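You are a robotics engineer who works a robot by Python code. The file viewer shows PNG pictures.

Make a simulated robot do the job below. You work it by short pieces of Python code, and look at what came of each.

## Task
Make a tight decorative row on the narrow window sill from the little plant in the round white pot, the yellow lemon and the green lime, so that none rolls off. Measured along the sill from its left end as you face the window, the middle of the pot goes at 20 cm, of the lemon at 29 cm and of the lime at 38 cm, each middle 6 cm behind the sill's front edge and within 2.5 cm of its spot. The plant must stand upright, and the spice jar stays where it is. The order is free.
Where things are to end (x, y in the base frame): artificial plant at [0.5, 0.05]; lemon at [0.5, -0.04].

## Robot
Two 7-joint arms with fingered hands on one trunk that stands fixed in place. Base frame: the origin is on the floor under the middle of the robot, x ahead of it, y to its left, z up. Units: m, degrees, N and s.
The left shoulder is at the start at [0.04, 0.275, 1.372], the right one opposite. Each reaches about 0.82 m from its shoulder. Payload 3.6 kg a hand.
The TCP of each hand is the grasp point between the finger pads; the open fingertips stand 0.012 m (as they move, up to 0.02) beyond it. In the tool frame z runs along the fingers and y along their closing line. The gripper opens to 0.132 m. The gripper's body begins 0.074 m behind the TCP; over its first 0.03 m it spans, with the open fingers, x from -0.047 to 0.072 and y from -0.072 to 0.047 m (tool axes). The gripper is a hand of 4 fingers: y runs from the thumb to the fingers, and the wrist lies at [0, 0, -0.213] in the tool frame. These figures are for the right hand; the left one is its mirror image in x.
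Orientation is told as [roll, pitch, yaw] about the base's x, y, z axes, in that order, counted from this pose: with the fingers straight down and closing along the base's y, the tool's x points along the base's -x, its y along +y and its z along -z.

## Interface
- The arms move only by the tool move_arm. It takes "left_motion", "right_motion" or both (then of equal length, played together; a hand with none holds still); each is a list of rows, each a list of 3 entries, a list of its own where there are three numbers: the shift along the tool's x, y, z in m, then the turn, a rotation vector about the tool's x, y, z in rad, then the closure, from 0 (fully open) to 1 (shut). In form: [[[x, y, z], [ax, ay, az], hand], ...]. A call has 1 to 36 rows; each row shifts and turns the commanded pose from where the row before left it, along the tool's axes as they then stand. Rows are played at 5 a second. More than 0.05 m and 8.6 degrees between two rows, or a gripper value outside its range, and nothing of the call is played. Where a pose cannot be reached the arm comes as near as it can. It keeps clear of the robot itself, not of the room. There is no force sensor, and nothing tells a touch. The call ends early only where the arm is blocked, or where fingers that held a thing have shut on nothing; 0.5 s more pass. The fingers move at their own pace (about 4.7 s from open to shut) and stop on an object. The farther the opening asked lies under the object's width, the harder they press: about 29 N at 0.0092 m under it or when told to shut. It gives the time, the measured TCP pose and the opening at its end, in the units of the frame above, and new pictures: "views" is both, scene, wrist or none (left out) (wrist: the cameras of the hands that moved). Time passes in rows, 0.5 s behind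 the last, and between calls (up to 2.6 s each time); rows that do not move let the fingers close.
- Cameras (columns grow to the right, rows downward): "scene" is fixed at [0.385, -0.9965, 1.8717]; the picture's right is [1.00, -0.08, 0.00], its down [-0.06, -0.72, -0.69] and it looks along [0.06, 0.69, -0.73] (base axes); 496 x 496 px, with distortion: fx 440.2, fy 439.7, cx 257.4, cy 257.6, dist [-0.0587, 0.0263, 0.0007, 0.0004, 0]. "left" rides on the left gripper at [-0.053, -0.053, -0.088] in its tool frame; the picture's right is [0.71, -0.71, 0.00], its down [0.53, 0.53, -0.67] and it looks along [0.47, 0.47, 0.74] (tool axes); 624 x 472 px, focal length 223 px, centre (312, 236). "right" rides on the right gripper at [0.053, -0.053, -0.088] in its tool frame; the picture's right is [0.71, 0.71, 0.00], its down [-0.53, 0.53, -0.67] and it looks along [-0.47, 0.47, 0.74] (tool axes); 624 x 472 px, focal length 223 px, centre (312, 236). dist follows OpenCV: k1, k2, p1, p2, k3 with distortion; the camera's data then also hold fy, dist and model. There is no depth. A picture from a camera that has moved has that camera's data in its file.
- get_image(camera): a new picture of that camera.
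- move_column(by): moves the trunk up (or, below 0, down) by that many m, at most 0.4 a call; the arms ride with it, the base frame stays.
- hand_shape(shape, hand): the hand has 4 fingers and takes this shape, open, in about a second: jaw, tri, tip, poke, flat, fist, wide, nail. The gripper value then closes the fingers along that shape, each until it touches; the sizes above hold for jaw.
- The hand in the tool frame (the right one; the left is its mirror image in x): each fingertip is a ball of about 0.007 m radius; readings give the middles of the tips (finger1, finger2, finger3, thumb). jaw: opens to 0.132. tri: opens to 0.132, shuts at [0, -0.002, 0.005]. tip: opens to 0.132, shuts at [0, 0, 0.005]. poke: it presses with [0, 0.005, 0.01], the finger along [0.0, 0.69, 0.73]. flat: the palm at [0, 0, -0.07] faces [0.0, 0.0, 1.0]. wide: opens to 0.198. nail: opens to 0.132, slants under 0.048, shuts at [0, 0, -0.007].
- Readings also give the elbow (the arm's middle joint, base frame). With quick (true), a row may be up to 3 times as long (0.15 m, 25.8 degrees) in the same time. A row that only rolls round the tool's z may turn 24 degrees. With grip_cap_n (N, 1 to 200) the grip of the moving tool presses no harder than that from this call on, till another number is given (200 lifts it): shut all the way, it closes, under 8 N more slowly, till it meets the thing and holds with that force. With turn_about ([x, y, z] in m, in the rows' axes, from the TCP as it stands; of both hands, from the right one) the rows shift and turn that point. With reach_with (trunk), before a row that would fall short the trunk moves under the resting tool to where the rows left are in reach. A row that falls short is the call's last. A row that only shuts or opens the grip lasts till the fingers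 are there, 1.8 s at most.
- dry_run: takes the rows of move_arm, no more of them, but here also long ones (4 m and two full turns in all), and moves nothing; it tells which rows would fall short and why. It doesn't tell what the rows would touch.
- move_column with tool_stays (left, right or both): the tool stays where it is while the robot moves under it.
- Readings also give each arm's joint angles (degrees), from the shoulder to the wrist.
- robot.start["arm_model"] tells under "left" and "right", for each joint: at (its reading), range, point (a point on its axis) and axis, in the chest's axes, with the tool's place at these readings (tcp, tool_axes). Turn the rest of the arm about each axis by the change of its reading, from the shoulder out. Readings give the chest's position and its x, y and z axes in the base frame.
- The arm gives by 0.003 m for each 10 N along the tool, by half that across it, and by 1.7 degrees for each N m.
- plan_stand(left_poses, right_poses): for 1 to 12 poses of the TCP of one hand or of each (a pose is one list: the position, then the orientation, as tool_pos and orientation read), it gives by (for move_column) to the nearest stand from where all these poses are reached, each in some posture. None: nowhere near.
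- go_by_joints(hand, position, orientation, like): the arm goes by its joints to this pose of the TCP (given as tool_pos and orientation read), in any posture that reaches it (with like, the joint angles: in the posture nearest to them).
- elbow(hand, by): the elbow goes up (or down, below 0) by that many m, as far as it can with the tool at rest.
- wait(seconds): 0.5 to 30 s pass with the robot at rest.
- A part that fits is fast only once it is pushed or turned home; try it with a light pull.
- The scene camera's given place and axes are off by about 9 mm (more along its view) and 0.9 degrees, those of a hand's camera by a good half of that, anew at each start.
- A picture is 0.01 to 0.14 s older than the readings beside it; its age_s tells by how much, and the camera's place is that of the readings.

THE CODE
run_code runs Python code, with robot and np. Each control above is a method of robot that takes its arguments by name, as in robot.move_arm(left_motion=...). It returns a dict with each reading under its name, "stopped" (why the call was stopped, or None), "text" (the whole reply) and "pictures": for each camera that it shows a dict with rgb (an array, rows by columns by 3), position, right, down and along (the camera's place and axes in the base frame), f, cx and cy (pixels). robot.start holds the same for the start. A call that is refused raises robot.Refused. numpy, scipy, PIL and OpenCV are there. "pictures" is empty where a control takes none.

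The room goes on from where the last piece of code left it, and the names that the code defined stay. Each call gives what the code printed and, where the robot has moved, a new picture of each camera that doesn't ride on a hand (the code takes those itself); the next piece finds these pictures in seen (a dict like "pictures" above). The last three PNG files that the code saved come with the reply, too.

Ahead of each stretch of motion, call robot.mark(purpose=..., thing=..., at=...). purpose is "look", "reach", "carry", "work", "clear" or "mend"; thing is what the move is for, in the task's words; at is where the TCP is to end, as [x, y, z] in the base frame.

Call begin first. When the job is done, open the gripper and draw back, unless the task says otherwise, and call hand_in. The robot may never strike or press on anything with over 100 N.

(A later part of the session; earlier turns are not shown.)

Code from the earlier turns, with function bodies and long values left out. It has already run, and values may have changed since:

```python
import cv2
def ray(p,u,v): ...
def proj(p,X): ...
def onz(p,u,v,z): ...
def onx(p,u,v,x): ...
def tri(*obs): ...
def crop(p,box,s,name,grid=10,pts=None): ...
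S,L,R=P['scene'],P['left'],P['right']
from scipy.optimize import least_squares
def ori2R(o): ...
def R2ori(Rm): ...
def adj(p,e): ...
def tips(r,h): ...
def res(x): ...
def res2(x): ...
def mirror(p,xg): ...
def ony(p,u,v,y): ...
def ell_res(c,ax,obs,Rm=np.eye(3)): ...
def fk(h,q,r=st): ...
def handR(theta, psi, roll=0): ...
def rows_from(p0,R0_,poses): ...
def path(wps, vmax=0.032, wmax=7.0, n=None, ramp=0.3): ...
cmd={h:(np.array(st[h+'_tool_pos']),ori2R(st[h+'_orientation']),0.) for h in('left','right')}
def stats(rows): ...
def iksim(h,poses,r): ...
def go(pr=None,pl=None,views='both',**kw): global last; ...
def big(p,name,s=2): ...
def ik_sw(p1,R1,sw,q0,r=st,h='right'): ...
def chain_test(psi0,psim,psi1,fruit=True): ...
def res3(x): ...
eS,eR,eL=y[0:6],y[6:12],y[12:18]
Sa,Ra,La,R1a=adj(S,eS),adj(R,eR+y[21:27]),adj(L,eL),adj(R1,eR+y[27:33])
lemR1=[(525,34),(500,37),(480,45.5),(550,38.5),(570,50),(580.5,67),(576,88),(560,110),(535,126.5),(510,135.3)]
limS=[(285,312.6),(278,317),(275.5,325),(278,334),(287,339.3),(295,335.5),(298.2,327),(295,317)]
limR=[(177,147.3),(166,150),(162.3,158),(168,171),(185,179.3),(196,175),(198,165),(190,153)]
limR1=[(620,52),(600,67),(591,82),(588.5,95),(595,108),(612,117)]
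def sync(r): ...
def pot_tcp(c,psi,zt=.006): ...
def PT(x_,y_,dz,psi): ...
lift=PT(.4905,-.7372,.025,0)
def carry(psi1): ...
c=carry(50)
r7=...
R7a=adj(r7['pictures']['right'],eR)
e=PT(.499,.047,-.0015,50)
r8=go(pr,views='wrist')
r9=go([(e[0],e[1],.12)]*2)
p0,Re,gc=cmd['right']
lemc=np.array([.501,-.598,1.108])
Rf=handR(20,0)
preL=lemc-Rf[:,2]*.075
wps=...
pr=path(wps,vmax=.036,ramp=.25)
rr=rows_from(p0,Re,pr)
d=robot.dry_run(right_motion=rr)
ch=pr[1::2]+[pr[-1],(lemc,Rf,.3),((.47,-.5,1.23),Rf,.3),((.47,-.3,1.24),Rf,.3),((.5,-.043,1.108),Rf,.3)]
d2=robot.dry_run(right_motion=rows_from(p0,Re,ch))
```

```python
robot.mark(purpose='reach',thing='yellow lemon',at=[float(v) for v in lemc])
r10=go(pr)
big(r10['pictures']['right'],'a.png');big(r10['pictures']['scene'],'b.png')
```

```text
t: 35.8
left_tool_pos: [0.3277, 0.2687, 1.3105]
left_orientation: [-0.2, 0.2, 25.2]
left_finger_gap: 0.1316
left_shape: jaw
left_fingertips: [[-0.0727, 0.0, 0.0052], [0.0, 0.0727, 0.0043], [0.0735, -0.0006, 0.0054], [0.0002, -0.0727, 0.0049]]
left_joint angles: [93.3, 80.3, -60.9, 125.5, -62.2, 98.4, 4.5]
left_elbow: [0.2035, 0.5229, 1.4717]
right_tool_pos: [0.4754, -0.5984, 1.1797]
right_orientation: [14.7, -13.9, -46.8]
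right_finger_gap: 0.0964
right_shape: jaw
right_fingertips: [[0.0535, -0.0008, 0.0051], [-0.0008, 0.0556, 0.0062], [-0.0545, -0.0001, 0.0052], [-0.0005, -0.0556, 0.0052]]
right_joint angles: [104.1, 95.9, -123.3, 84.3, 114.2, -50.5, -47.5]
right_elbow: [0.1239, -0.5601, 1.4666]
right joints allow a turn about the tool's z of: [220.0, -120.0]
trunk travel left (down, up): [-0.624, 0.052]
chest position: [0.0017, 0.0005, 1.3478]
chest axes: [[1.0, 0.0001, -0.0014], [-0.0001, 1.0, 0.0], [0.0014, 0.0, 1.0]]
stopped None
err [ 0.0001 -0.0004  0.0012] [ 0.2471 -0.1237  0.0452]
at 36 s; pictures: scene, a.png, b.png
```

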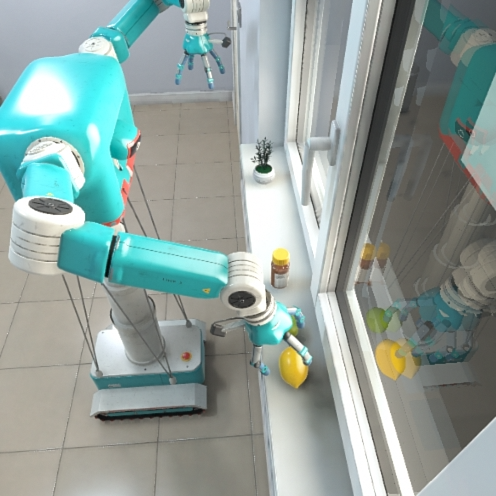

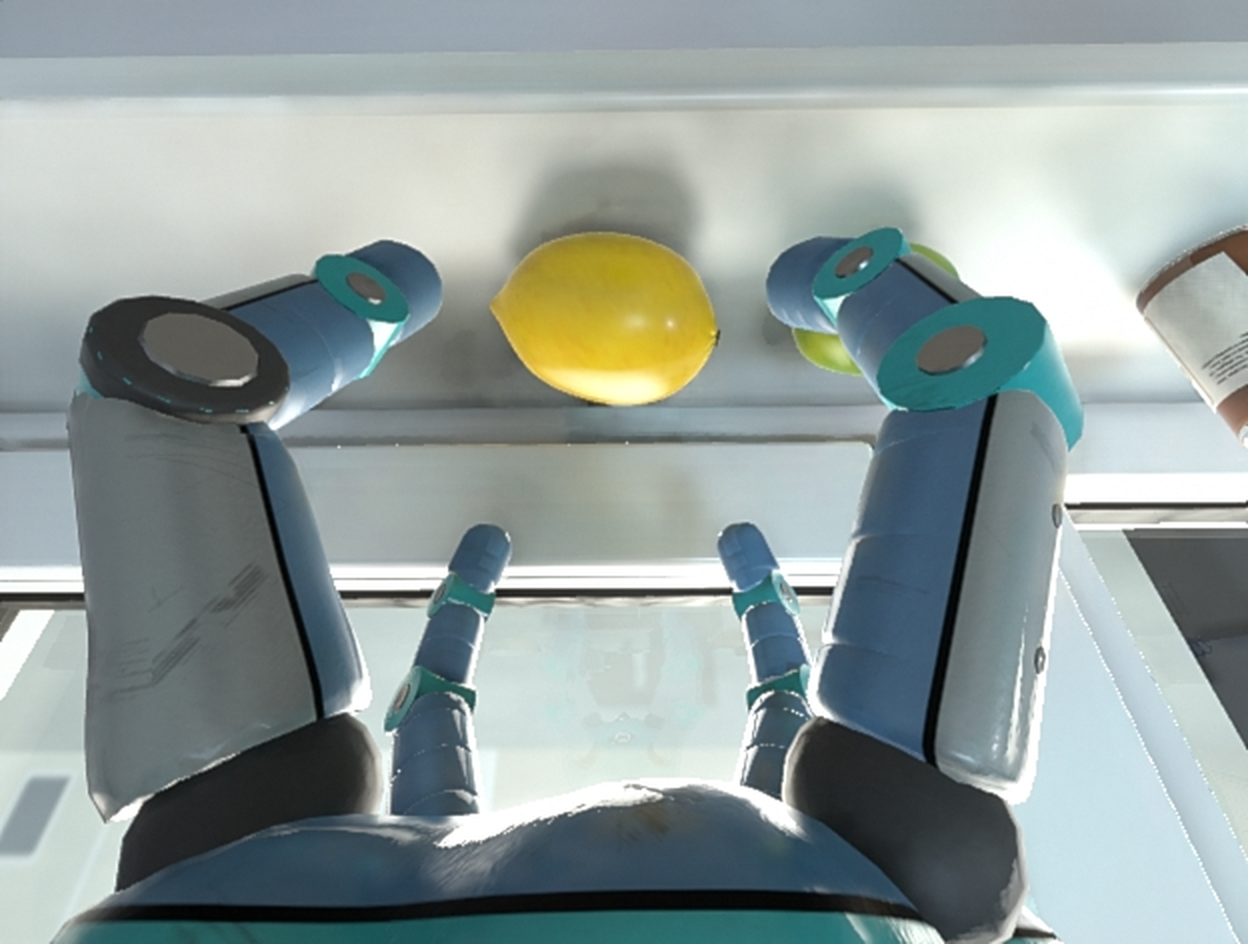

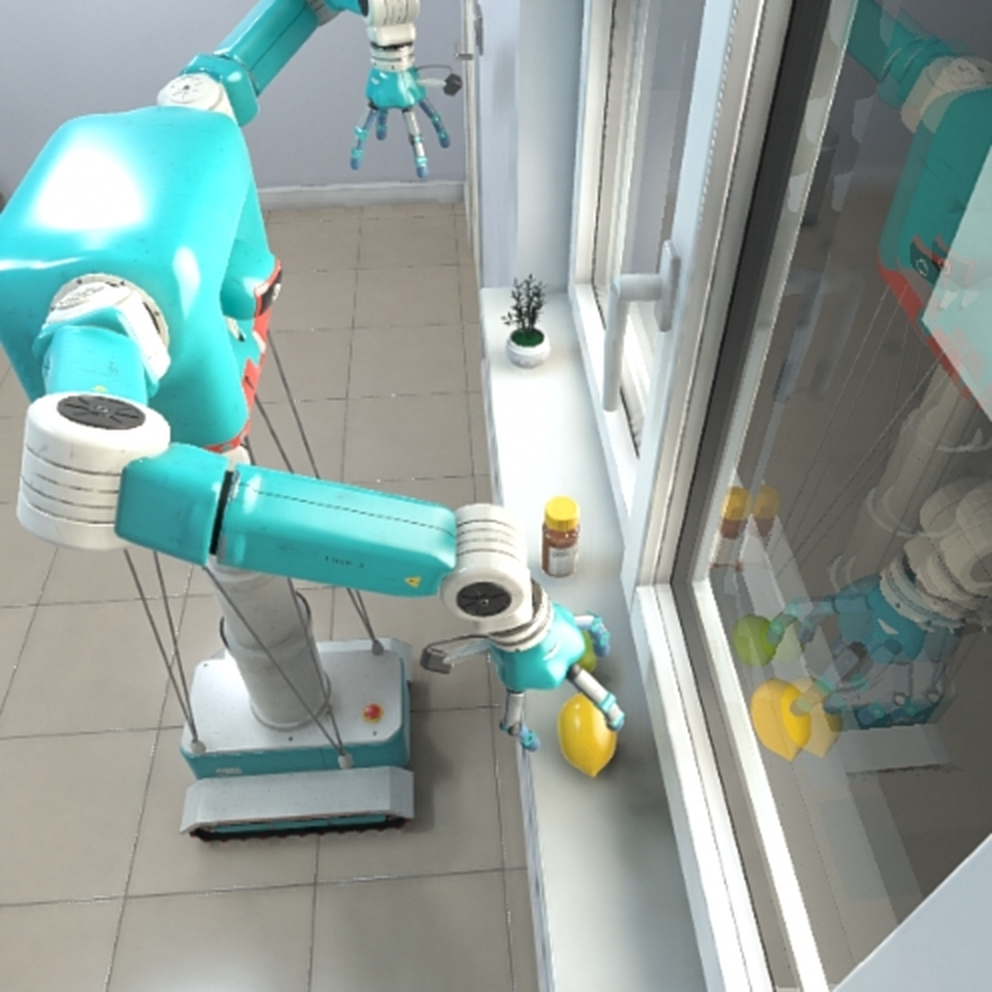

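```python
R10a=adj(r10['pictures']['right'],eR)
def contour(p,hlo,hhi,smin=110,near=None,n=24):
    hsv=cv2.cvtColor(np.ascontiguousarray(p['rgb']),cv2.COLOR_RGB2HSV)
    m=((hsv[...,0]>=hlo)&(hsv[...,0]<=hhi)&(hsv[...,1]>smin)&(hsv[...,2]>40)).astype(np.uint8)
    cs,_=cv2.findContours(m,cv2.RETR_EXTERNAL,cv2.CHAIN_APPROX_NONE)
    cs=[c for c in cs if cv2.contourArea(c)>30]
    c=max(cs,key=cv2.contourArea) if near is None else min(cs,key=lambda c:np.linalg.norm(c[:,0].mean(0)-near))
    c=c[:,0].astype(float);return c[np.linspace(0,len(c)-1,n).astype(int)]
c10=contour(R10a,18,32,60);cS=contour(S,18,32,90,near=(293,365))
print(c10.round().tolist())
s=least_squares(lambda q:ell_res(q[:3],np.array([q[3],q[4],q[5]]),[(Sa,cS),(R1a,lemR1),(R10a,c10)]),[.5,-.6,1.11,.028,.037,.028],loss='soft_l1',f_scale=.001);print('lemon',s.x,(s.fun*1000).round(1));lem=s.x
print('tip',tri((R10a,245.5,152.5),(R1a,445.5,76),(Sa,296,387.6)))
print('stem',onx(R10a,359,169,.501))
S10=adj(r10['pictures']['scene'],eS)
pts=proj(S10,[[.5+.033*np.cos(a),.05+.033*np.sin(a),1.101] for a in np.linspace(0,6.28,13)]+[[.5+.0254*np.cos(a),.05+.0254*np.sin(a),1.123] for a in np.linspace(0,6.28,13)])
crop(S10,(230,125,300,200),12,'a.png',pts=pts)
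```

```text
[[287.0, 116.0], [275.0, 120.0], [263.0, 128.0], [254.0, 140.0], [245.0, 152.0], [250.0, 164.0], [257.0, 176.0], [267.0, 188.0], [279.0, 195.0], [291.0, 200.0], [303.0, 202.0], [315.0, 201.0], [327.0, 200.0], [339.0, 195.0], [350.0, 184.0], [357.0, 172.0], [357.0, 160.0], [353.0, 148.0], [347.0, 136.0], [336.0, 125.0], [324.0, 119.0], [312.0, 116.0], [300.0, 116.0], [288.0, 116.0]]
lemon [ 0.5021 -0.6     1.1084  0.0291  0.0414  0.0305] [ 1.3  0.1 -0.4  1.2  0.7  0.2 -1.3  0.8  1.1 -0.6 -0.5  2.4  1.6  0.7
  0.5  1.1 -0.9 -1.1  0.1  0.5 -0.4  0.4  1.2  1.2 -0.3  1.   1.2 -1.3
 -1.   0.2  0.2  0.5  0.4  0.5  0.7  0.5 -0.1 -1.2  0.9 -2.1 -3.5 -2.7
 -2.4 -1.1 -0.3 -0.4  1.1  1.4 -0.  -0.5 -2.  -3.1 -2.3 -1.1 -0.5 -0.1
 -0.4  0.5]
tip (array([ 0.5013, -0.6439,  1.0995]), [np.float64(0.0002732149714165395), np.float64(0.00023668783556143243), np.float64(0.0002596483240480294)])
stem [ 0.501  -0.5605  1.1178]
at 36 s; pictures: a.png
```

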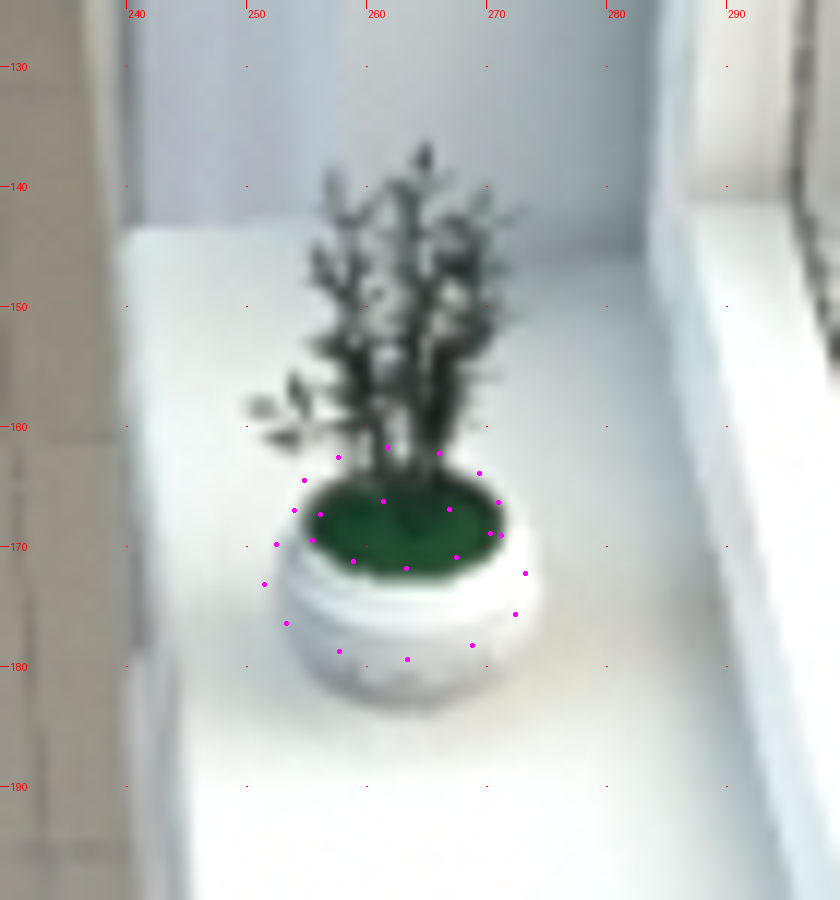

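```python
sync(r10)
lemc=np.array([.502,-.600,1.108])
gL=lemc-Rf[:,2]*.002
pr=path([cmd['right'],(gL,Rf,.28)],vmax=.015)
r11=go(pr,views='wrist')
r12=go([(gL,Rf,1.0)]*2,grip_cap_n=14)
print(tips(r12,'right'))
big(r11['pictures']['right'],'a.png');big(r12['pictures']['right'],'b.png')
```

```text
t: 37.7
left_tool_pos: [0.3278, 0.2686, 1.3105]
left_orientation: [-0.2, 0.2, 25.2]
left_finger_gap: 0.1316
left_shape: jaw
left_fingertips: [[-0.0727, 0.0, 0.0052], [0.0, 0.0727, 0.0043], [0.0735, -0.0006, 0.0054], [0.0002, -0.0727, 0.0049]]
left_joint angles: [93.3, 80.3, -60.9, 125.5, -62.2, 98.4, 4.5]
left_elbow: [0.2035, 0.5229, 1.4717]
right_tool_pos: [0.4983, -0.5987, 1.1078]
right_orientation: [14.7, -13.9, -46.8]
right_finger_gap: 0.0964
right_shape: jaw
right_fingertips: [[0.0535, -0.0008, 0.0051], [-0.0008, 0.0556, 0.0062], [-0.0545, -0.0001, 0.0052], [-0.0005, -0.0556, 0.0052]]
right_joint angles: [91.0, 87.2, -121.1, 77.3, 120.0, -40.4, -51.2]
right_elbow: [0.1719, -0.5531, 1.44]
right joints allow a turn about the tool's z of: [230.0, -120.0]
trunk travel left (down, up): [-0.624, 0.052]
chest position: [0.0018, 0.0004, 1.3478]
chest axes: [[1.0, 0.0001, -0.0015], [-0.0001, 1.0, 0.0001], [0.0015, -0.0001, 1.0]]
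stopped None
err [-0.003   0.0013 -0.0021] [ 0.2471 -0.1237  0.0452]
t: 39.9
left_tool_pos: [0.3278, 0.2686, 1.3105]
left_orientation: [-0.1, 0.2, 25.2]
left_finger_gap: 0.1316
left_shape: jaw
left_fingertips: [[-0.0727, 0.0, 0.0052], [0.0, 0.0727, 0.0043], [0.0735, -0.0006, 0.0054], [0.0002, -0.0727, 0.0049]]
left_joint angles: [93.3, 80.3, -60.9, 125.5, -62.2, 98.4, 4.5]
left_elbow: [0.2035, 0.5229, 1.4717]
right_tool_pos: [0.4981, -0.5988, 1.1077]
right_orientation: [14.7, -13.9, -46.8]
right_finger_gap: 0.06
right_shape: jaw
right_fingertips: [[0.0333, 0.0, 0.0045], [0.0008, 0.034, 0.0053], [-0.0354, 0.0002, 0.0042], [0.0009, -0.0367, 0.0048]]
right_joint angles: [91.0, 87.2, -121.2, 77.4, 120.0, -40.4, -51.1]
right_elbow: [0.1719, -0.5531, 1.44]
right joints allow a turn about the tool's z of: [230.0, -120.0]
trunk travel left (down, up): [-0.624, 0.052]
chest position: [0.0018, 0.0003, 1.3478]
chest axes: [[1.0, 0.0, -0.0015], [0.0, 1.0, 0.0001], [0.0015, -0.0001, 1.0]]
stopped None
err [-0.0032  0.0012 -0.0022] [ 0.2471 -0.1237  0.0452]
[[ 0.4775 -0.5752  1.0955]
 [ 0.5219 -0.5742  1.1109]
 [ 0.5232 -0.6237  1.1123]
 [ 0.4748 -0.6241  1.0939]]
at 40 s; pictures: scene, a.png, b.png
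```

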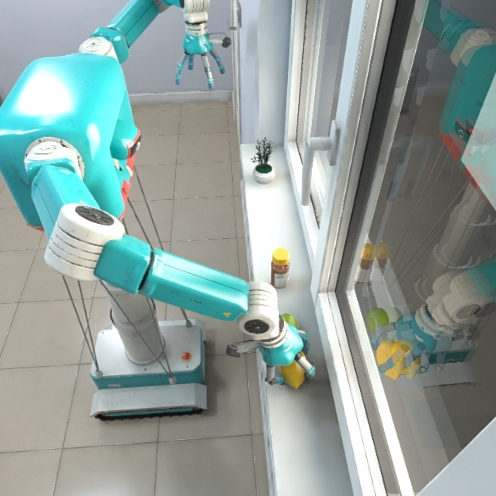

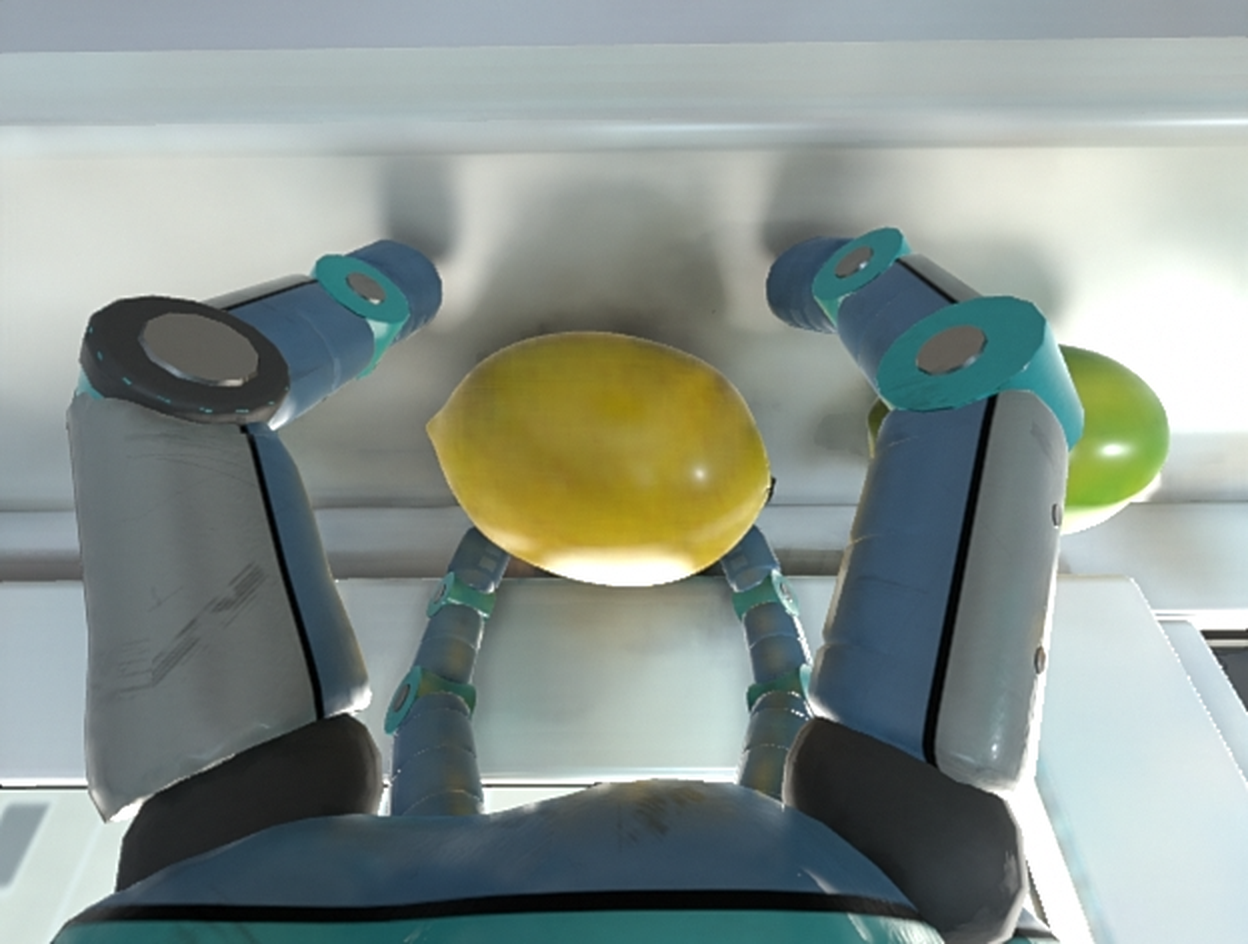

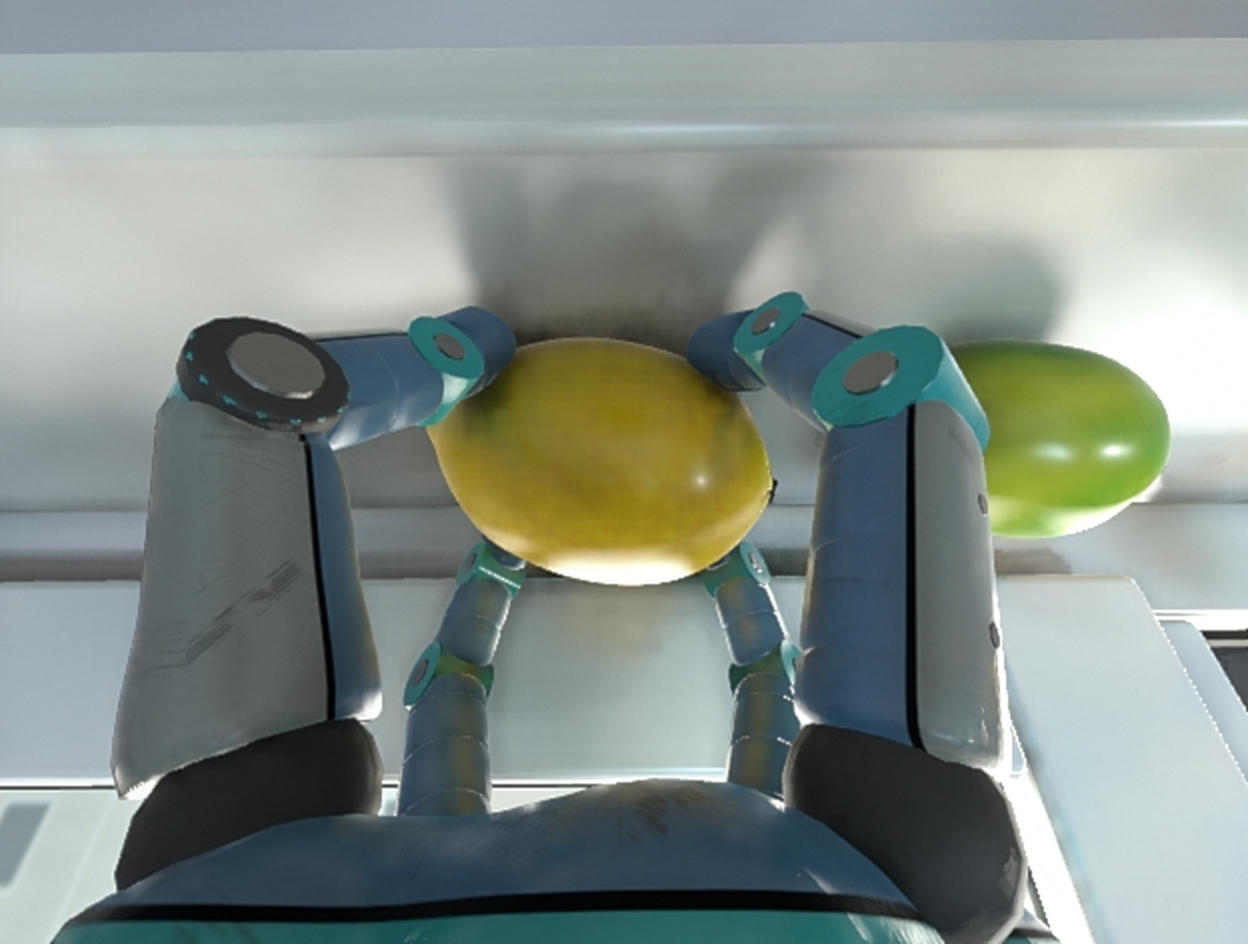

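```python
sync(r12);p0=cmd['right'][0];zL=p0[2]
tL=np.array([.501-.004,-.042+.001,zL])
wps=[cmd['right'],(p0+[-.004,.002,.04],Rf,1),(np.array([.478,-.53,1.215]),Rf,1),(np.array([.47,-.37,1.248]),Rf,1),(np.array([.482,-.2,1.215]),Rf,1),(tL+[-.002,-.018,.045],Rf,1),(tL+[0,0,.012],Rf,1)]
pr=path(wps,vmax=.034,ramp=.28);rr=rows_from(p0,Rf,pr);print(stats(rr))
d=robot.dry_run(right_motion=rr);print(d['text'])
if d['text'].startswith('every'):
    robot.mark(purpose='carry',thing='yellow lemon',at=[float(v) for v in tL])
    r13=go(pr)
    big(r13['pictures']['right'],'a.png');big(r13['pictures']['scene'],'b.png')
```

```text
(28, np.float64(0.0334), np.float64(0.0))
every row is in reach
right fingertips at the last pose, as now bent (base frame): [[0.479, -0.019, 1.109], [0.524, -0.018, 1.126], [0.524, -0.067, 1.125], [0.476, -0.069, 1.108]]
t: 46.0
left_tool_pos: [0.328, 0.2687, 1.3105]
left_orientation: [-0.1, 0.3, 25.2]
left_finger_gap: 0.1316
left_shape: jaw
left_fingertips: [[-0.0727, 0.0, 0.0052], [0.0, 0.0727, 0.0043], [0.0735, -0.0006, 0.0054], [0.0002, -0.0727, 0.0049]]
left_joint angles: [93.3, 80.3, -60.9, 125.4, -62.1, 98.5, 4.5]
left_elbow: [0.2042, 0.524, 1.4697]
right_tool_pos: [0.4989, -0.0427, 1.1208]
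right_orientation: [14.7, -13.9, -46.8]
right_finger_gap: 0.0599
right_shape: jaw
right_fingertips: [[0.0333, 0.0, 0.0045], [0.0008, 0.034, 0.0053], [-0.0354, 0.0002, 0.0042], [0.0009, -0.0367, 0.0048]]
right_joint angles: [110.9, 27.0, -112.0, 93.9, 90.1, -51.9, 44.8]
right_elbow: [0.3341, -0.2716, 1.481]
right joints allow a turn about the tool's z of: [130.0, -210.0]
trunk travel left (down, up): [-0.624, 0.052]
chest position: [0.0021, 0.0005, 1.3475]
chest axes: [[1.0, 0.0, -0.0017], [0.0, 1.0, 0.0], [0.0017, 0.0, 1.0]]
stopped None
err [ 0.0019 -0.0017  0.0011] [ 0.2471 -0.1237  0.0452]
at 46 s; pictures: scene, a.png, b.png
```

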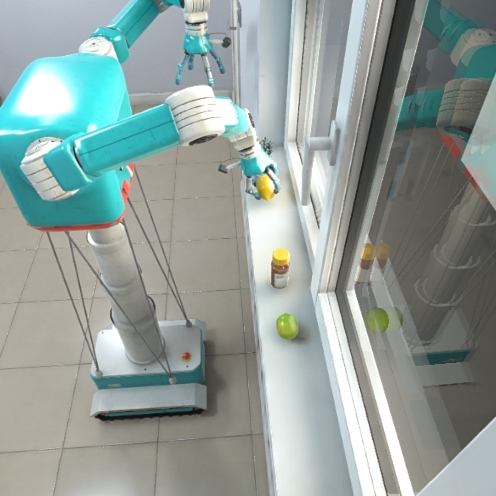

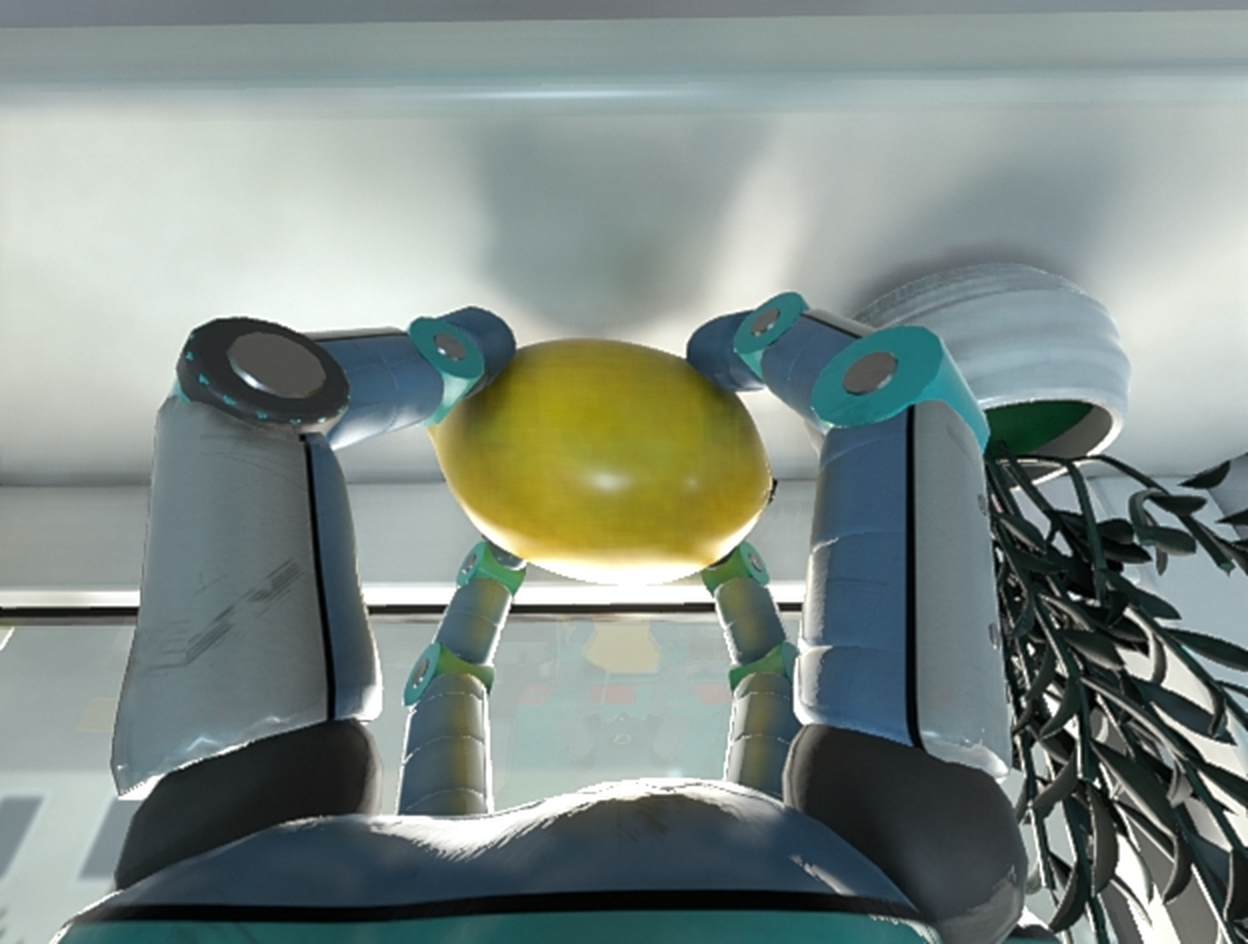

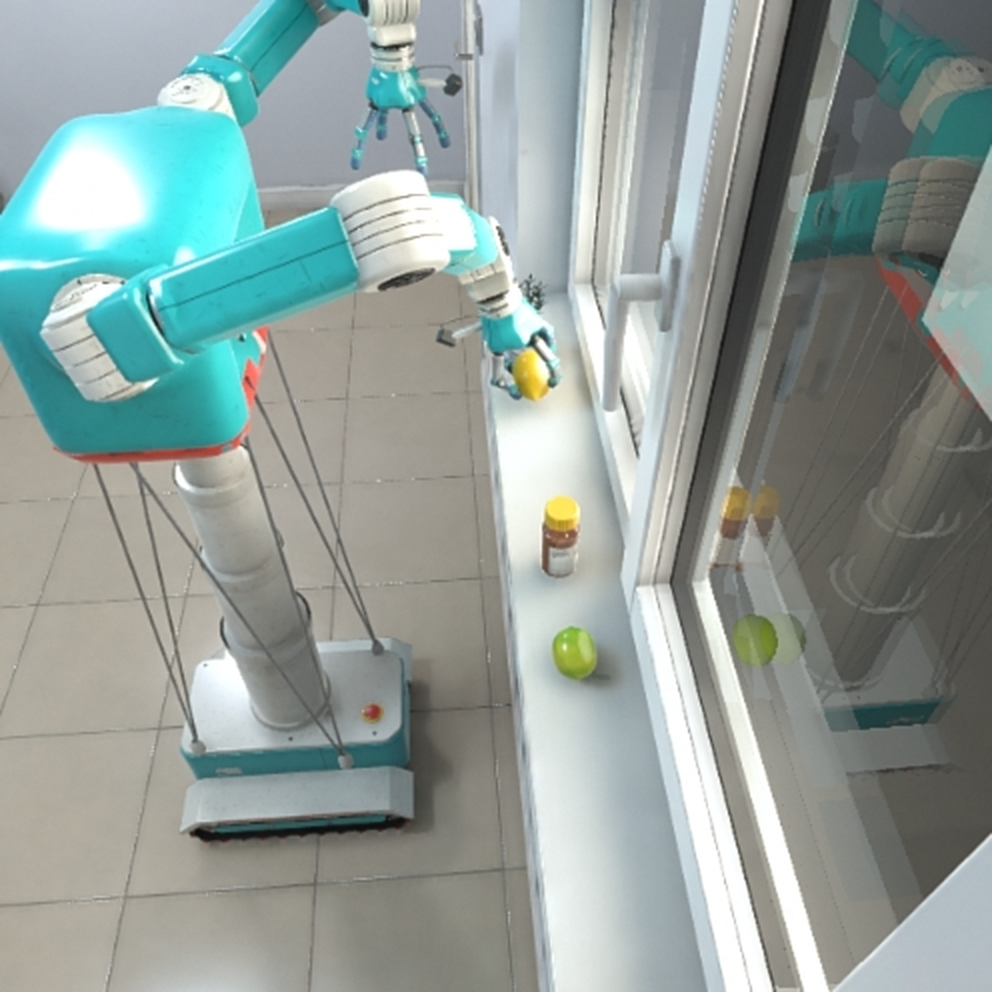

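```python
eL_=tL+[-.001,0,-.001]
pr=path([cmd['right'],(eL_,Rf,1)],vmax=.0045)
pr+=[(eL_,Rf,1)]+[(eL_,Rf,c_) for c_ in (.56,.52,.47,.42,.36)]
r14=go(pr)
print(tips(r14,'right'))
big(r14['pictures']['right'],'a.png')
```

```text
t: 49.1
left_tool_pos: [0.3279, 0.2688, 1.3104]
left_orientation: [-0.2, 0.3, 25.2]
left_finger_gap: 0.1316
left_shape: jaw
left_fingertips: [[-0.0727, 0.0, 0.0052], [0.0, 0.0727, 0.0043], [0.0735, -0.0006, 0.0054], [0.0002, -0.0727, 0.0049]]
left_joint angles: [93.3, 80.3, -60.9, 125.5, -62.2, 98.4, 4.5]
left_elbow: [0.2027, 0.5275, 1.4711]
right_tool_pos: [0.4977, -0.0424, 1.1076]
right_orientation: [14.6, -14.1, -46.8]
right_finger_gap: 0.0827
right_shape: jaw
right_fingertips: [[0.048, 0.0003, 0.0044], [0.0006, 0.0487, 0.0043], [-0.0488, -0.0005, 0.0051], [0.0007, -0.0496, 0.0051]]
right_joint angles: [110.5, 25.7, -113.6, 93.5, 89.5, -50.4, 45.8]
right_elbow: [0.3395, -0.2651, 1.474]
right joints allow a turn about the tool's z of: [120.0, -210.0]
trunk travel left (down, up): [-0.624, 0.052]
chest position: [0.0019, 0.0005, 1.3478]
chest axes: [[1.0, 0.0, -0.0016], [0.0, 1.0, 0.0], [0.0016, 0.0, 1.0]]
stopped None
err [ 0.0017 -0.0014  0.0009] [ 0.0349 -0.1898  0.0214]
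[[ 0.4675 -0.0082  1.0919]
 [ 0.5311 -0.0075  1.1153]
 [ 0.5315 -0.0773  1.1146]
 [ 0.4661 -0.077   1.0905]]
at 49 s; pictures: scene, a.png
```

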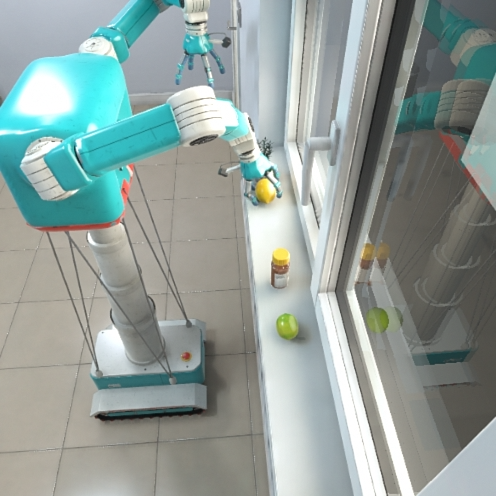

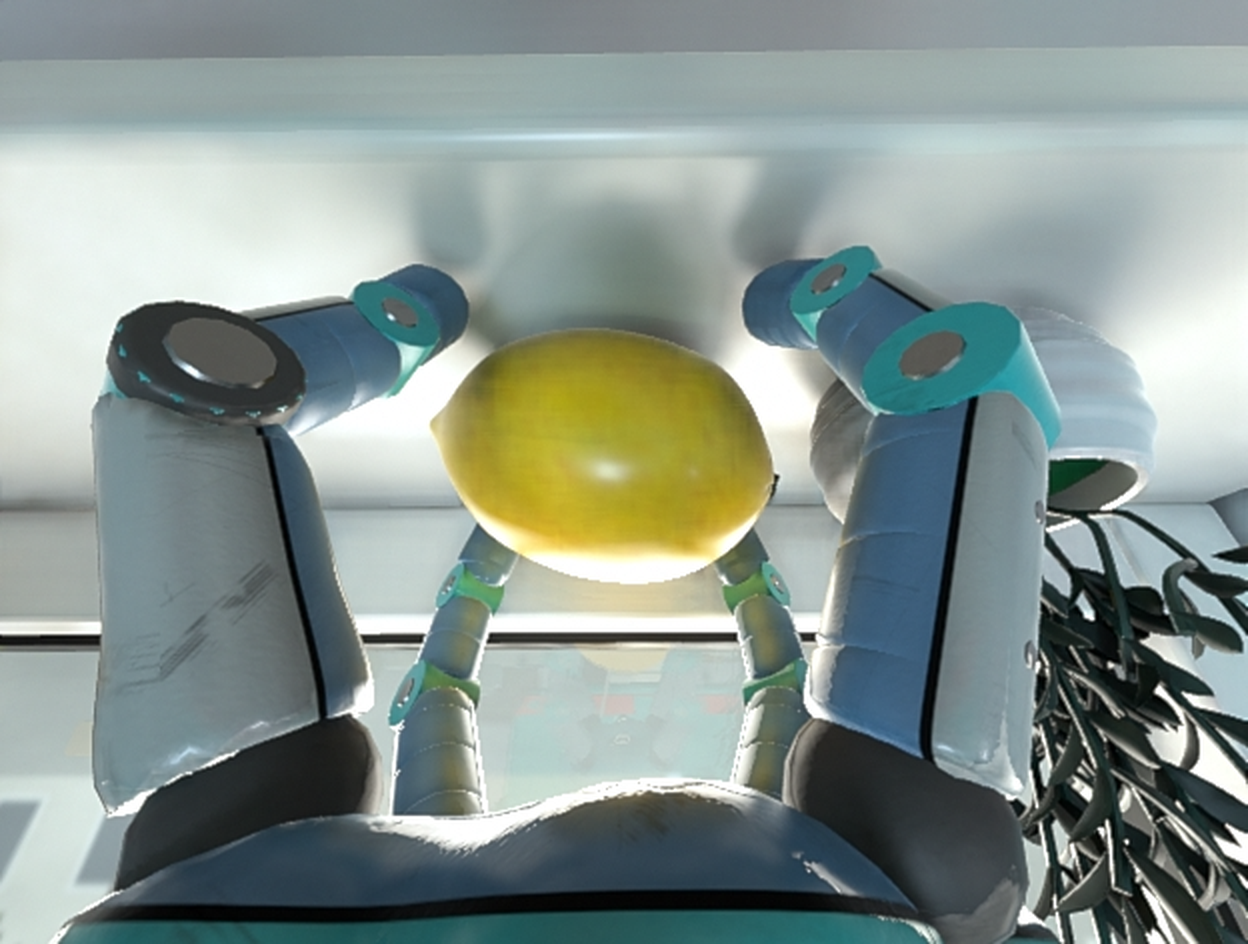

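```python
q=robot.get_image(camera='right')['pictures']['right']
for p in (r11['pictures']['right'],r14['pictures']['right'],q):
    c=contour(p,18,32,100,n=200);print(c.min(0),c.max(0))
R12a=adj(r12['pictures']['right'],eR);R11a=adj(r11['pictures']['right'],eR)
lim12=[(480,172),(510,169.5),(550,177),(575,194),(585,217),(575,246),(545,263),(515,268.5)]
lim10=[(396.5,167),(404,179),(425,186.5),(460,122),(478,137)]
s=least_squares(lambda q:ell_res(q[:3],q[3:6],[(Sa,limS),(Ra,limR),(R1a,limR1),(R12a,lim12),(R11a,[(434.5,213)]),(R10a,lim10)]),[.5,-.5,1.11,.024,.028,.024]);print('lime',s.x,(s.fun*1000).round(1));lim=s.x
sync(r14);p0=cmd['right'][0]
Rm_=handR(17,0)
limc=lim[:3].copy();preM=limc-Rm_[:,2]*.06
wps=[cmd['right'],(p0-Rf[:,2]*.03,Rf,.36),(p0-Rf[:,2]*.06+[0,-.003,0],Rf,.36),(np.array([.468,-.16,1.222]),Rf,.36),(np.array([.466,-.365,1.243]),handR(19,0),.38),(np.array([.472,-.485,1.208]),Rm_,.38),(preM,Rm_,.38)]
pr=path(wps,vmax=.034,ramp=.28);rr=rows_from(p0,Rf,pr);print(stats(rr))
d=robot.dry_run(right_motion=rr);print(d['text'])
T=np.array([[.049,0,.005],[0,.049,.005],[-.049,0,.005],[0,-.049,.005]])
for p_,R_,_ in pr:
    t=p_+T@R_.T
    dj=np.hypot(np.maximum(0,np.linalg.norm(t[:,:2]-[.5,-.365],axis=1)-.022),np.maximum(0,t[:,2]-1.186)).min()-.007
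    dl=(np.linalg.norm((t-[.502,-.043,1.108])/[.036,.049,.037],axis=1)).min()
    print(p_,round(dj,3),round(dl,2))
```

```text
[214. 167.] [383. 286.]
[223. 166.] [384. 277.]
[223. 166.] [384. 277.]
lime [ 0.5016 -0.5021  1.1028  0.0241  0.0293  0.0246] [ 1.2  1.   0.6  0.7  0.3 -0.4 -0.1  0.6 -0.  -0.2 -0.2  0.6  0.7 -0.9
 -1.5 -0.7  0.6  1.1 -0.1 -0.6 -1.2 -0.7  0.8 -0.1 -0.   0.3  0.6  1.
  0.  -0.8  0.2 -0.4  0.4 -0.4 -1.5 -0.9]
(24, np.float64(0.0372), np.float64(0.7))
every row is in reach
right fingertips at the last pose, as now bent (base frame): [[0.453, -0.468, 1.146], [0.518, -0.468, 1.166], [0.518, -0.536, 1.166], [0.452, -0.537, 1.146]]
[ 0.496  -0.0424  1.1121] 0.261 1.09
[ 0.4928 -0.0424  1.1211] 0.26 1.13
[ 0.488  -0.0424  1.1343] 0.26 1.27
[ 0.4807 -0.0436  1.1531] 0.258 1.61
[ 0.4758 -0.0482  1.1707] 0.253 1.99
[ 0.4728 -0.0654  1.1875] 0.236 2.36
[ 0.4703 -0.0959  1.2032] 0.207 2.77
[ 0.4688 -0.131   1.2152] 0.174 3.22
[ 0.4679 -0.1633  1.2226] 0.145 3.65
[ 0.4674 -0.1932  1.2278] 0.118 4.08
[ 0.467  -0.2241  1.2324] 0.093 4.56
[ 0.4666 -0.2556  1.2364] 0.071 5.07
[ 0.4663 -0.2873  1.2395] 0.057 5.61
[ 0.4661 -0.319   1.2417] 0.052 6.15
[ 0.466  -0.3502  1.2429] 0.055 6.69
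[ 0.4661 -0.3816  1.2422] 0.054 7.22
[ 0.467  -0.4164  1.2369] 0.05 7.78
[ 0.4685 -0.4497  1.2274] 0.048 8.3
[ 0.4705 -0.474   1.2163] 0.057 8.65
[ 0.4725 -0.4872  1.2054] 0.063 8.81
[ 0.4762 -0.4948  1.1906] 0.067 8.84
[ 0.4799 -0.4992  1.176 ] 0.072 8.84
[ 0.4827 -0.5013  1.1656] 0.074 8.82
[ 0.484  -0.5021  1.1602] 0.075 8.81
at 49 s; pictures: scene
```

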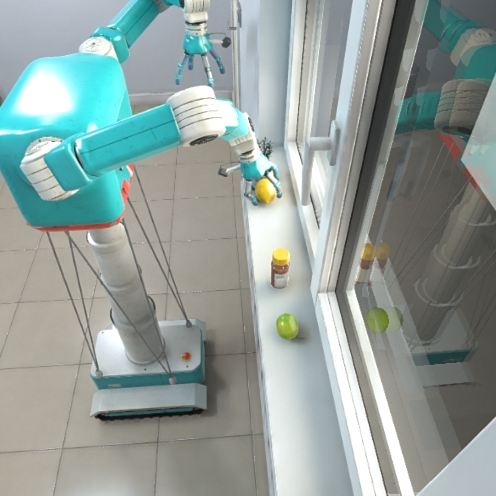

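```python
robot.mark(purpose='reach',thing='green lime',at=[float(v) for v in limc])
r15=go(pr)
R15a=adj(r15['pictures']['right'],eR)
c15=contour(R15a,25,55,70,near=(305,170))
s=least_squares(lambda q:ell_res(q[:3],q[3:6],[(Sa,limS),(Ra,limR),(R1a,limR1),(R12a,lim12),(R15a,c15)]),lim,loss='soft_l1',f_scale=.001);print('lime',s.x,(s.fun*1000).round(1));lim=s.x
big(r15['pictures']['right'],'a.png');big(r15['pictures']['scene'],'b.png')
```

```text
t: 54.4
left_tool_pos: [0.3277, 0.2688, 1.3105]
left_orientation: [-0.2, 0.2, 25.2]
left_finger_gap: 0.1316
left_shape: jaw
left_fingertips: [[-0.0727, 0.0, 0.0052], [0.0, 0.0727, 0.0043], [0.0735, -0.0006, 0.0054], [0.0002, -0.0727, 0.0049]]
left_joint angles: [93.3, 80.3, -60.9, 125.5, -62.2, 98.4, 4.5]
left_elbow: [0.2027, 0.5275, 1.4711]
right_tool_pos: [0.4845, -0.5033, 1.1619]
right_orientation: [12.5, -11.9, -46.6]
right_finger_gap: 0.0819
right_shape: jaw
right_fingertips: [[0.048, 0.0003, 0.0044], [0.0006, 0.0487, 0.0043], [-0.0488, -0.0005, 0.0051], [-0.0005, -0.0482, 0.005]]
right_joint angles: [105.8, 89.9, -123.1, 96.3, 104.5, -49.6, -26.3]
right_elbow: [0.1545, -0.5523, 1.4707]
right joints allow a turn about the tool's z of: [200.0, -140.0]
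trunk travel left (down, up): [-0.624, 0.052]
chest position: [0.0017, 0.0005, 1.3479]
chest axes: [[1.0, 0.0, -0.0015], [0.0, 1.0, 0.0], [0.0015, 0.0, 1.0]]
stopped None
err [ 0.0005 -0.0012  0.0017] [ 0.2258 -0.1921 -0.2583]
lime [ 0.5016 -0.5023  1.1029  0.0241  0.0285  0.024 ] [ 2.   1.4  0.6  0.9  0.8 -0.  -0.1  1.   0.3  0.3  0.3  0.8  1.2 -0.
 -0.8 -0.4  1.1  1.5  0.2 -0.4 -0.9 -0.2  1.3  0.2  0.3  0.7  1.1  1.7
  0.6 -0.3 -0.5  0.2  0.1 -0.3  0.4 -1.1 -1.3 -0.2 -0.6 -1.  -1.  -0.3
  0.6 -0.2 -0.4 -0.1 -0.8 -0.9 -0.6 -0.6 -1.1 -1.8 -1.6 -0.6]
at 54 s; pictures: scene, a.png, b.png
```

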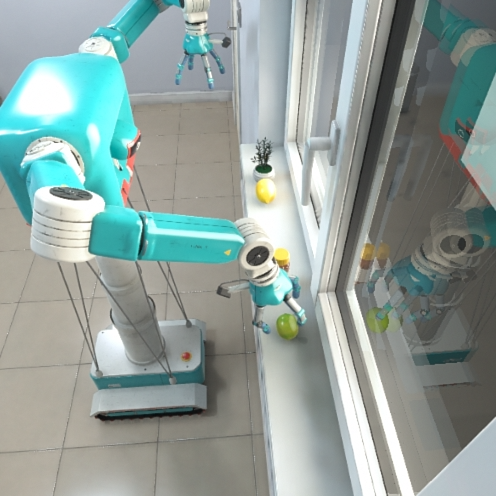

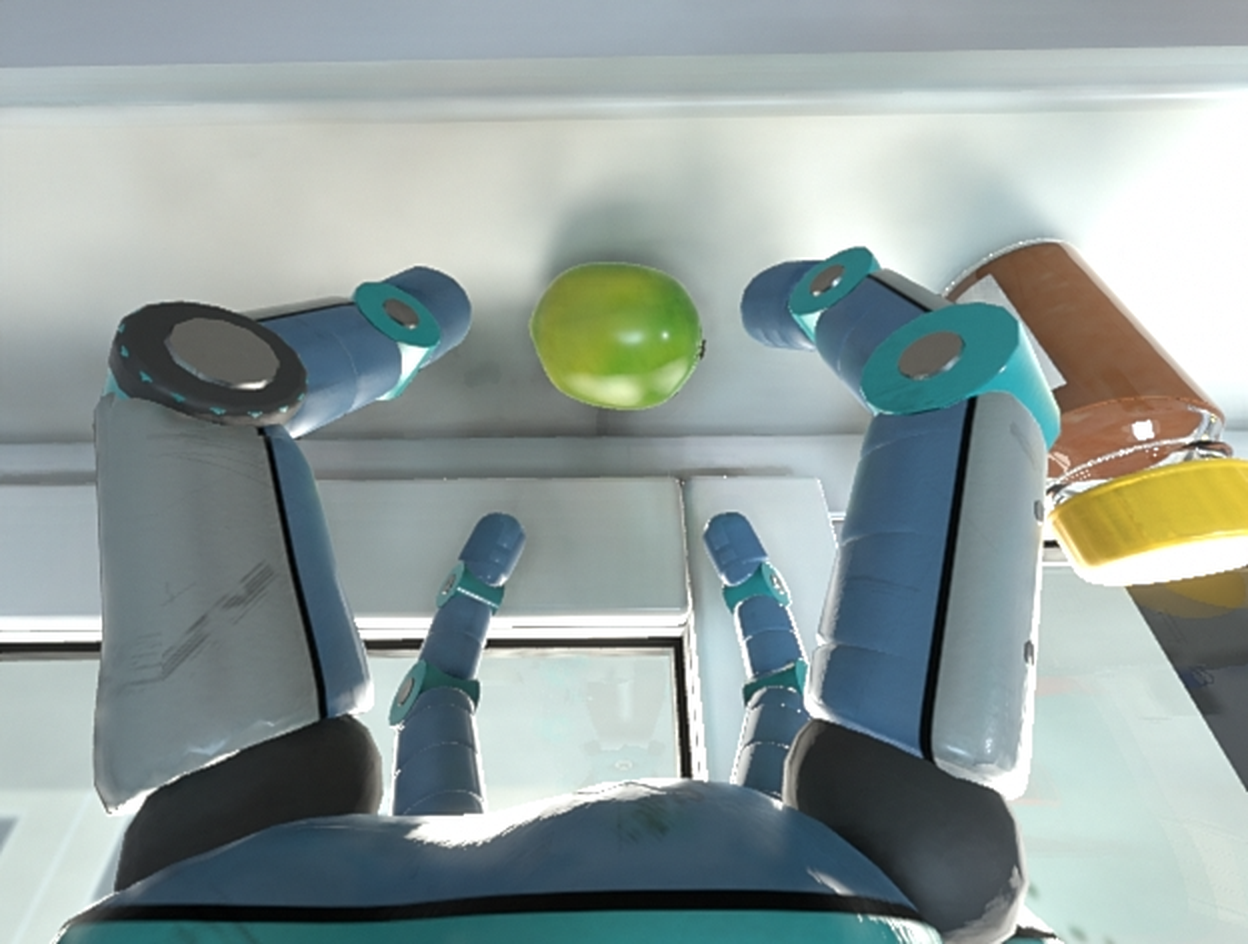

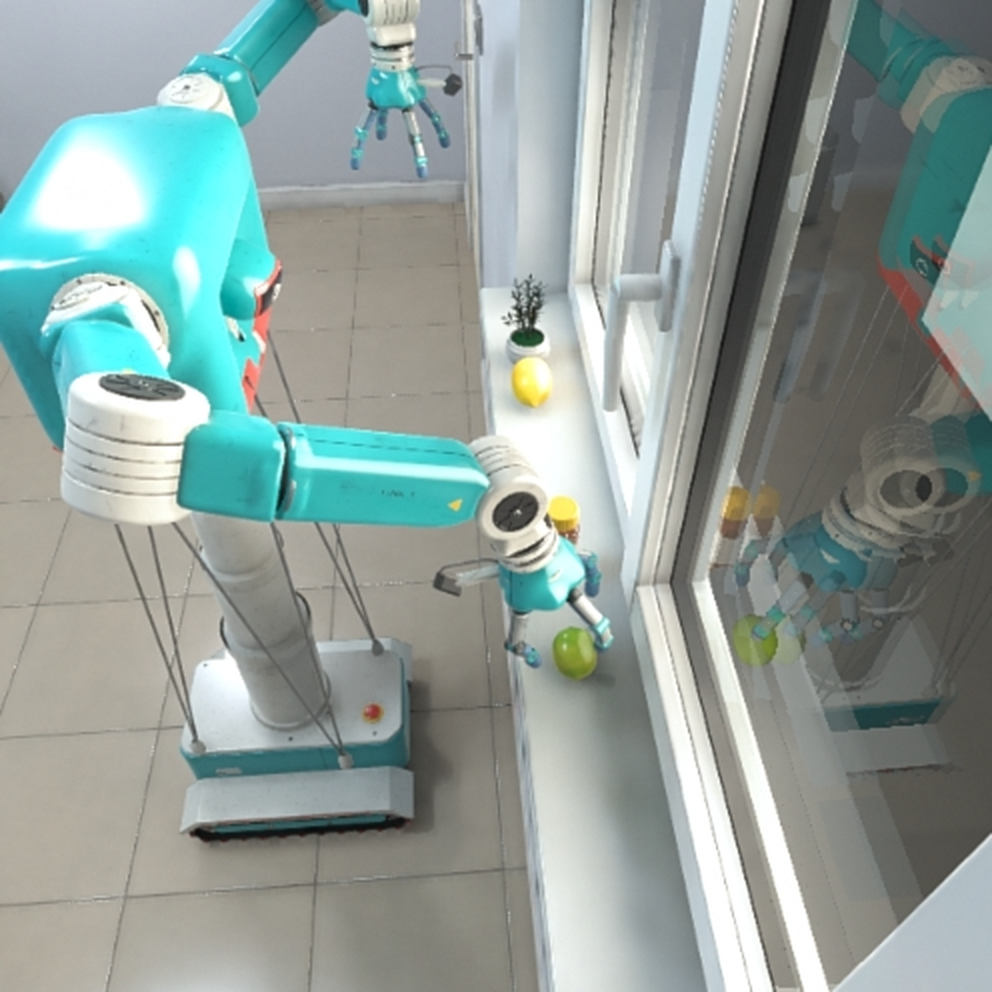

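```python
sync(r15)
limc=lim[:3].copy()
gM=limc-Rm_[:,2]*.0025+[.001,0,0]
pr=path([cmd['right'],(gM,Rm_,.42)],vmax=.014)
r16=go(pr+[(gM,Rm_,1.0)]*2,grip_cap_n=12)
print(tips(r16,'right'))
big(r16['pictures']['right'],'a.png')
```

```text
t: 58.0
left_tool_pos: [0.3278, 0.2687, 1.3105]
left_orientation: [-0.1, 0.2, 25.2]
left_finger_gap: 0.1316
left_shape: jaw
left_fingertips: [[-0.0727, 0.0, 0.0052], [0.0, 0.0727, 0.0043], [0.0735, -0.0006, 0.0054], [0.0002, -0.0727, 0.0049]]
left_joint angles: [93.3, 80.3, -60.9, 125.5, -62.2, 98.4, 4.5]
left_elbow: [0.2027, 0.5275, 1.4711]
right_tool_pos: [0.5013, -0.5004, 1.1052]
right_orientation: [12.5, -11.9, -46.6]
right_finger_gap: 0.0484
right_shape: jaw
right_fingertips: [[0.03, 0.0003, 0.005], [-0.001, 0.0276, 0.0041], [-0.0306, 0.0003, 0.0053], [0.0001, -0.0313, 0.0051]]
right_joint angles: [96.9, 83.5, -122.4, 91.5, 104.5, -41.5, -25.8]
right_elbow: [0.1892, -0.5394, 1.4547]
right joints allow a turn about the tool's z of: [200.0, -140.0]
trunk travel left (down, up): [-0.624, 0.052]
chest position: [0.0018, 0.0004, 1.3479]
chest axes: [[1.0, 0.0, -0.0015], [0.0, 1.0, 0.0], [0.0015, 0.0, 1.0]]
stopped None
err [-0.0006  0.0019 -0.0001] [ 0.2258 -0.1921 -0.2583]
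[[ 0.4828 -0.4788  1.0943]
 [ 0.5219 -0.4817  1.1073]
 [ 0.5236 -0.5219  1.1065]
 [ 0.4815 -0.5223  1.0937]]
at 58 s; pictures: scene, a.png
```

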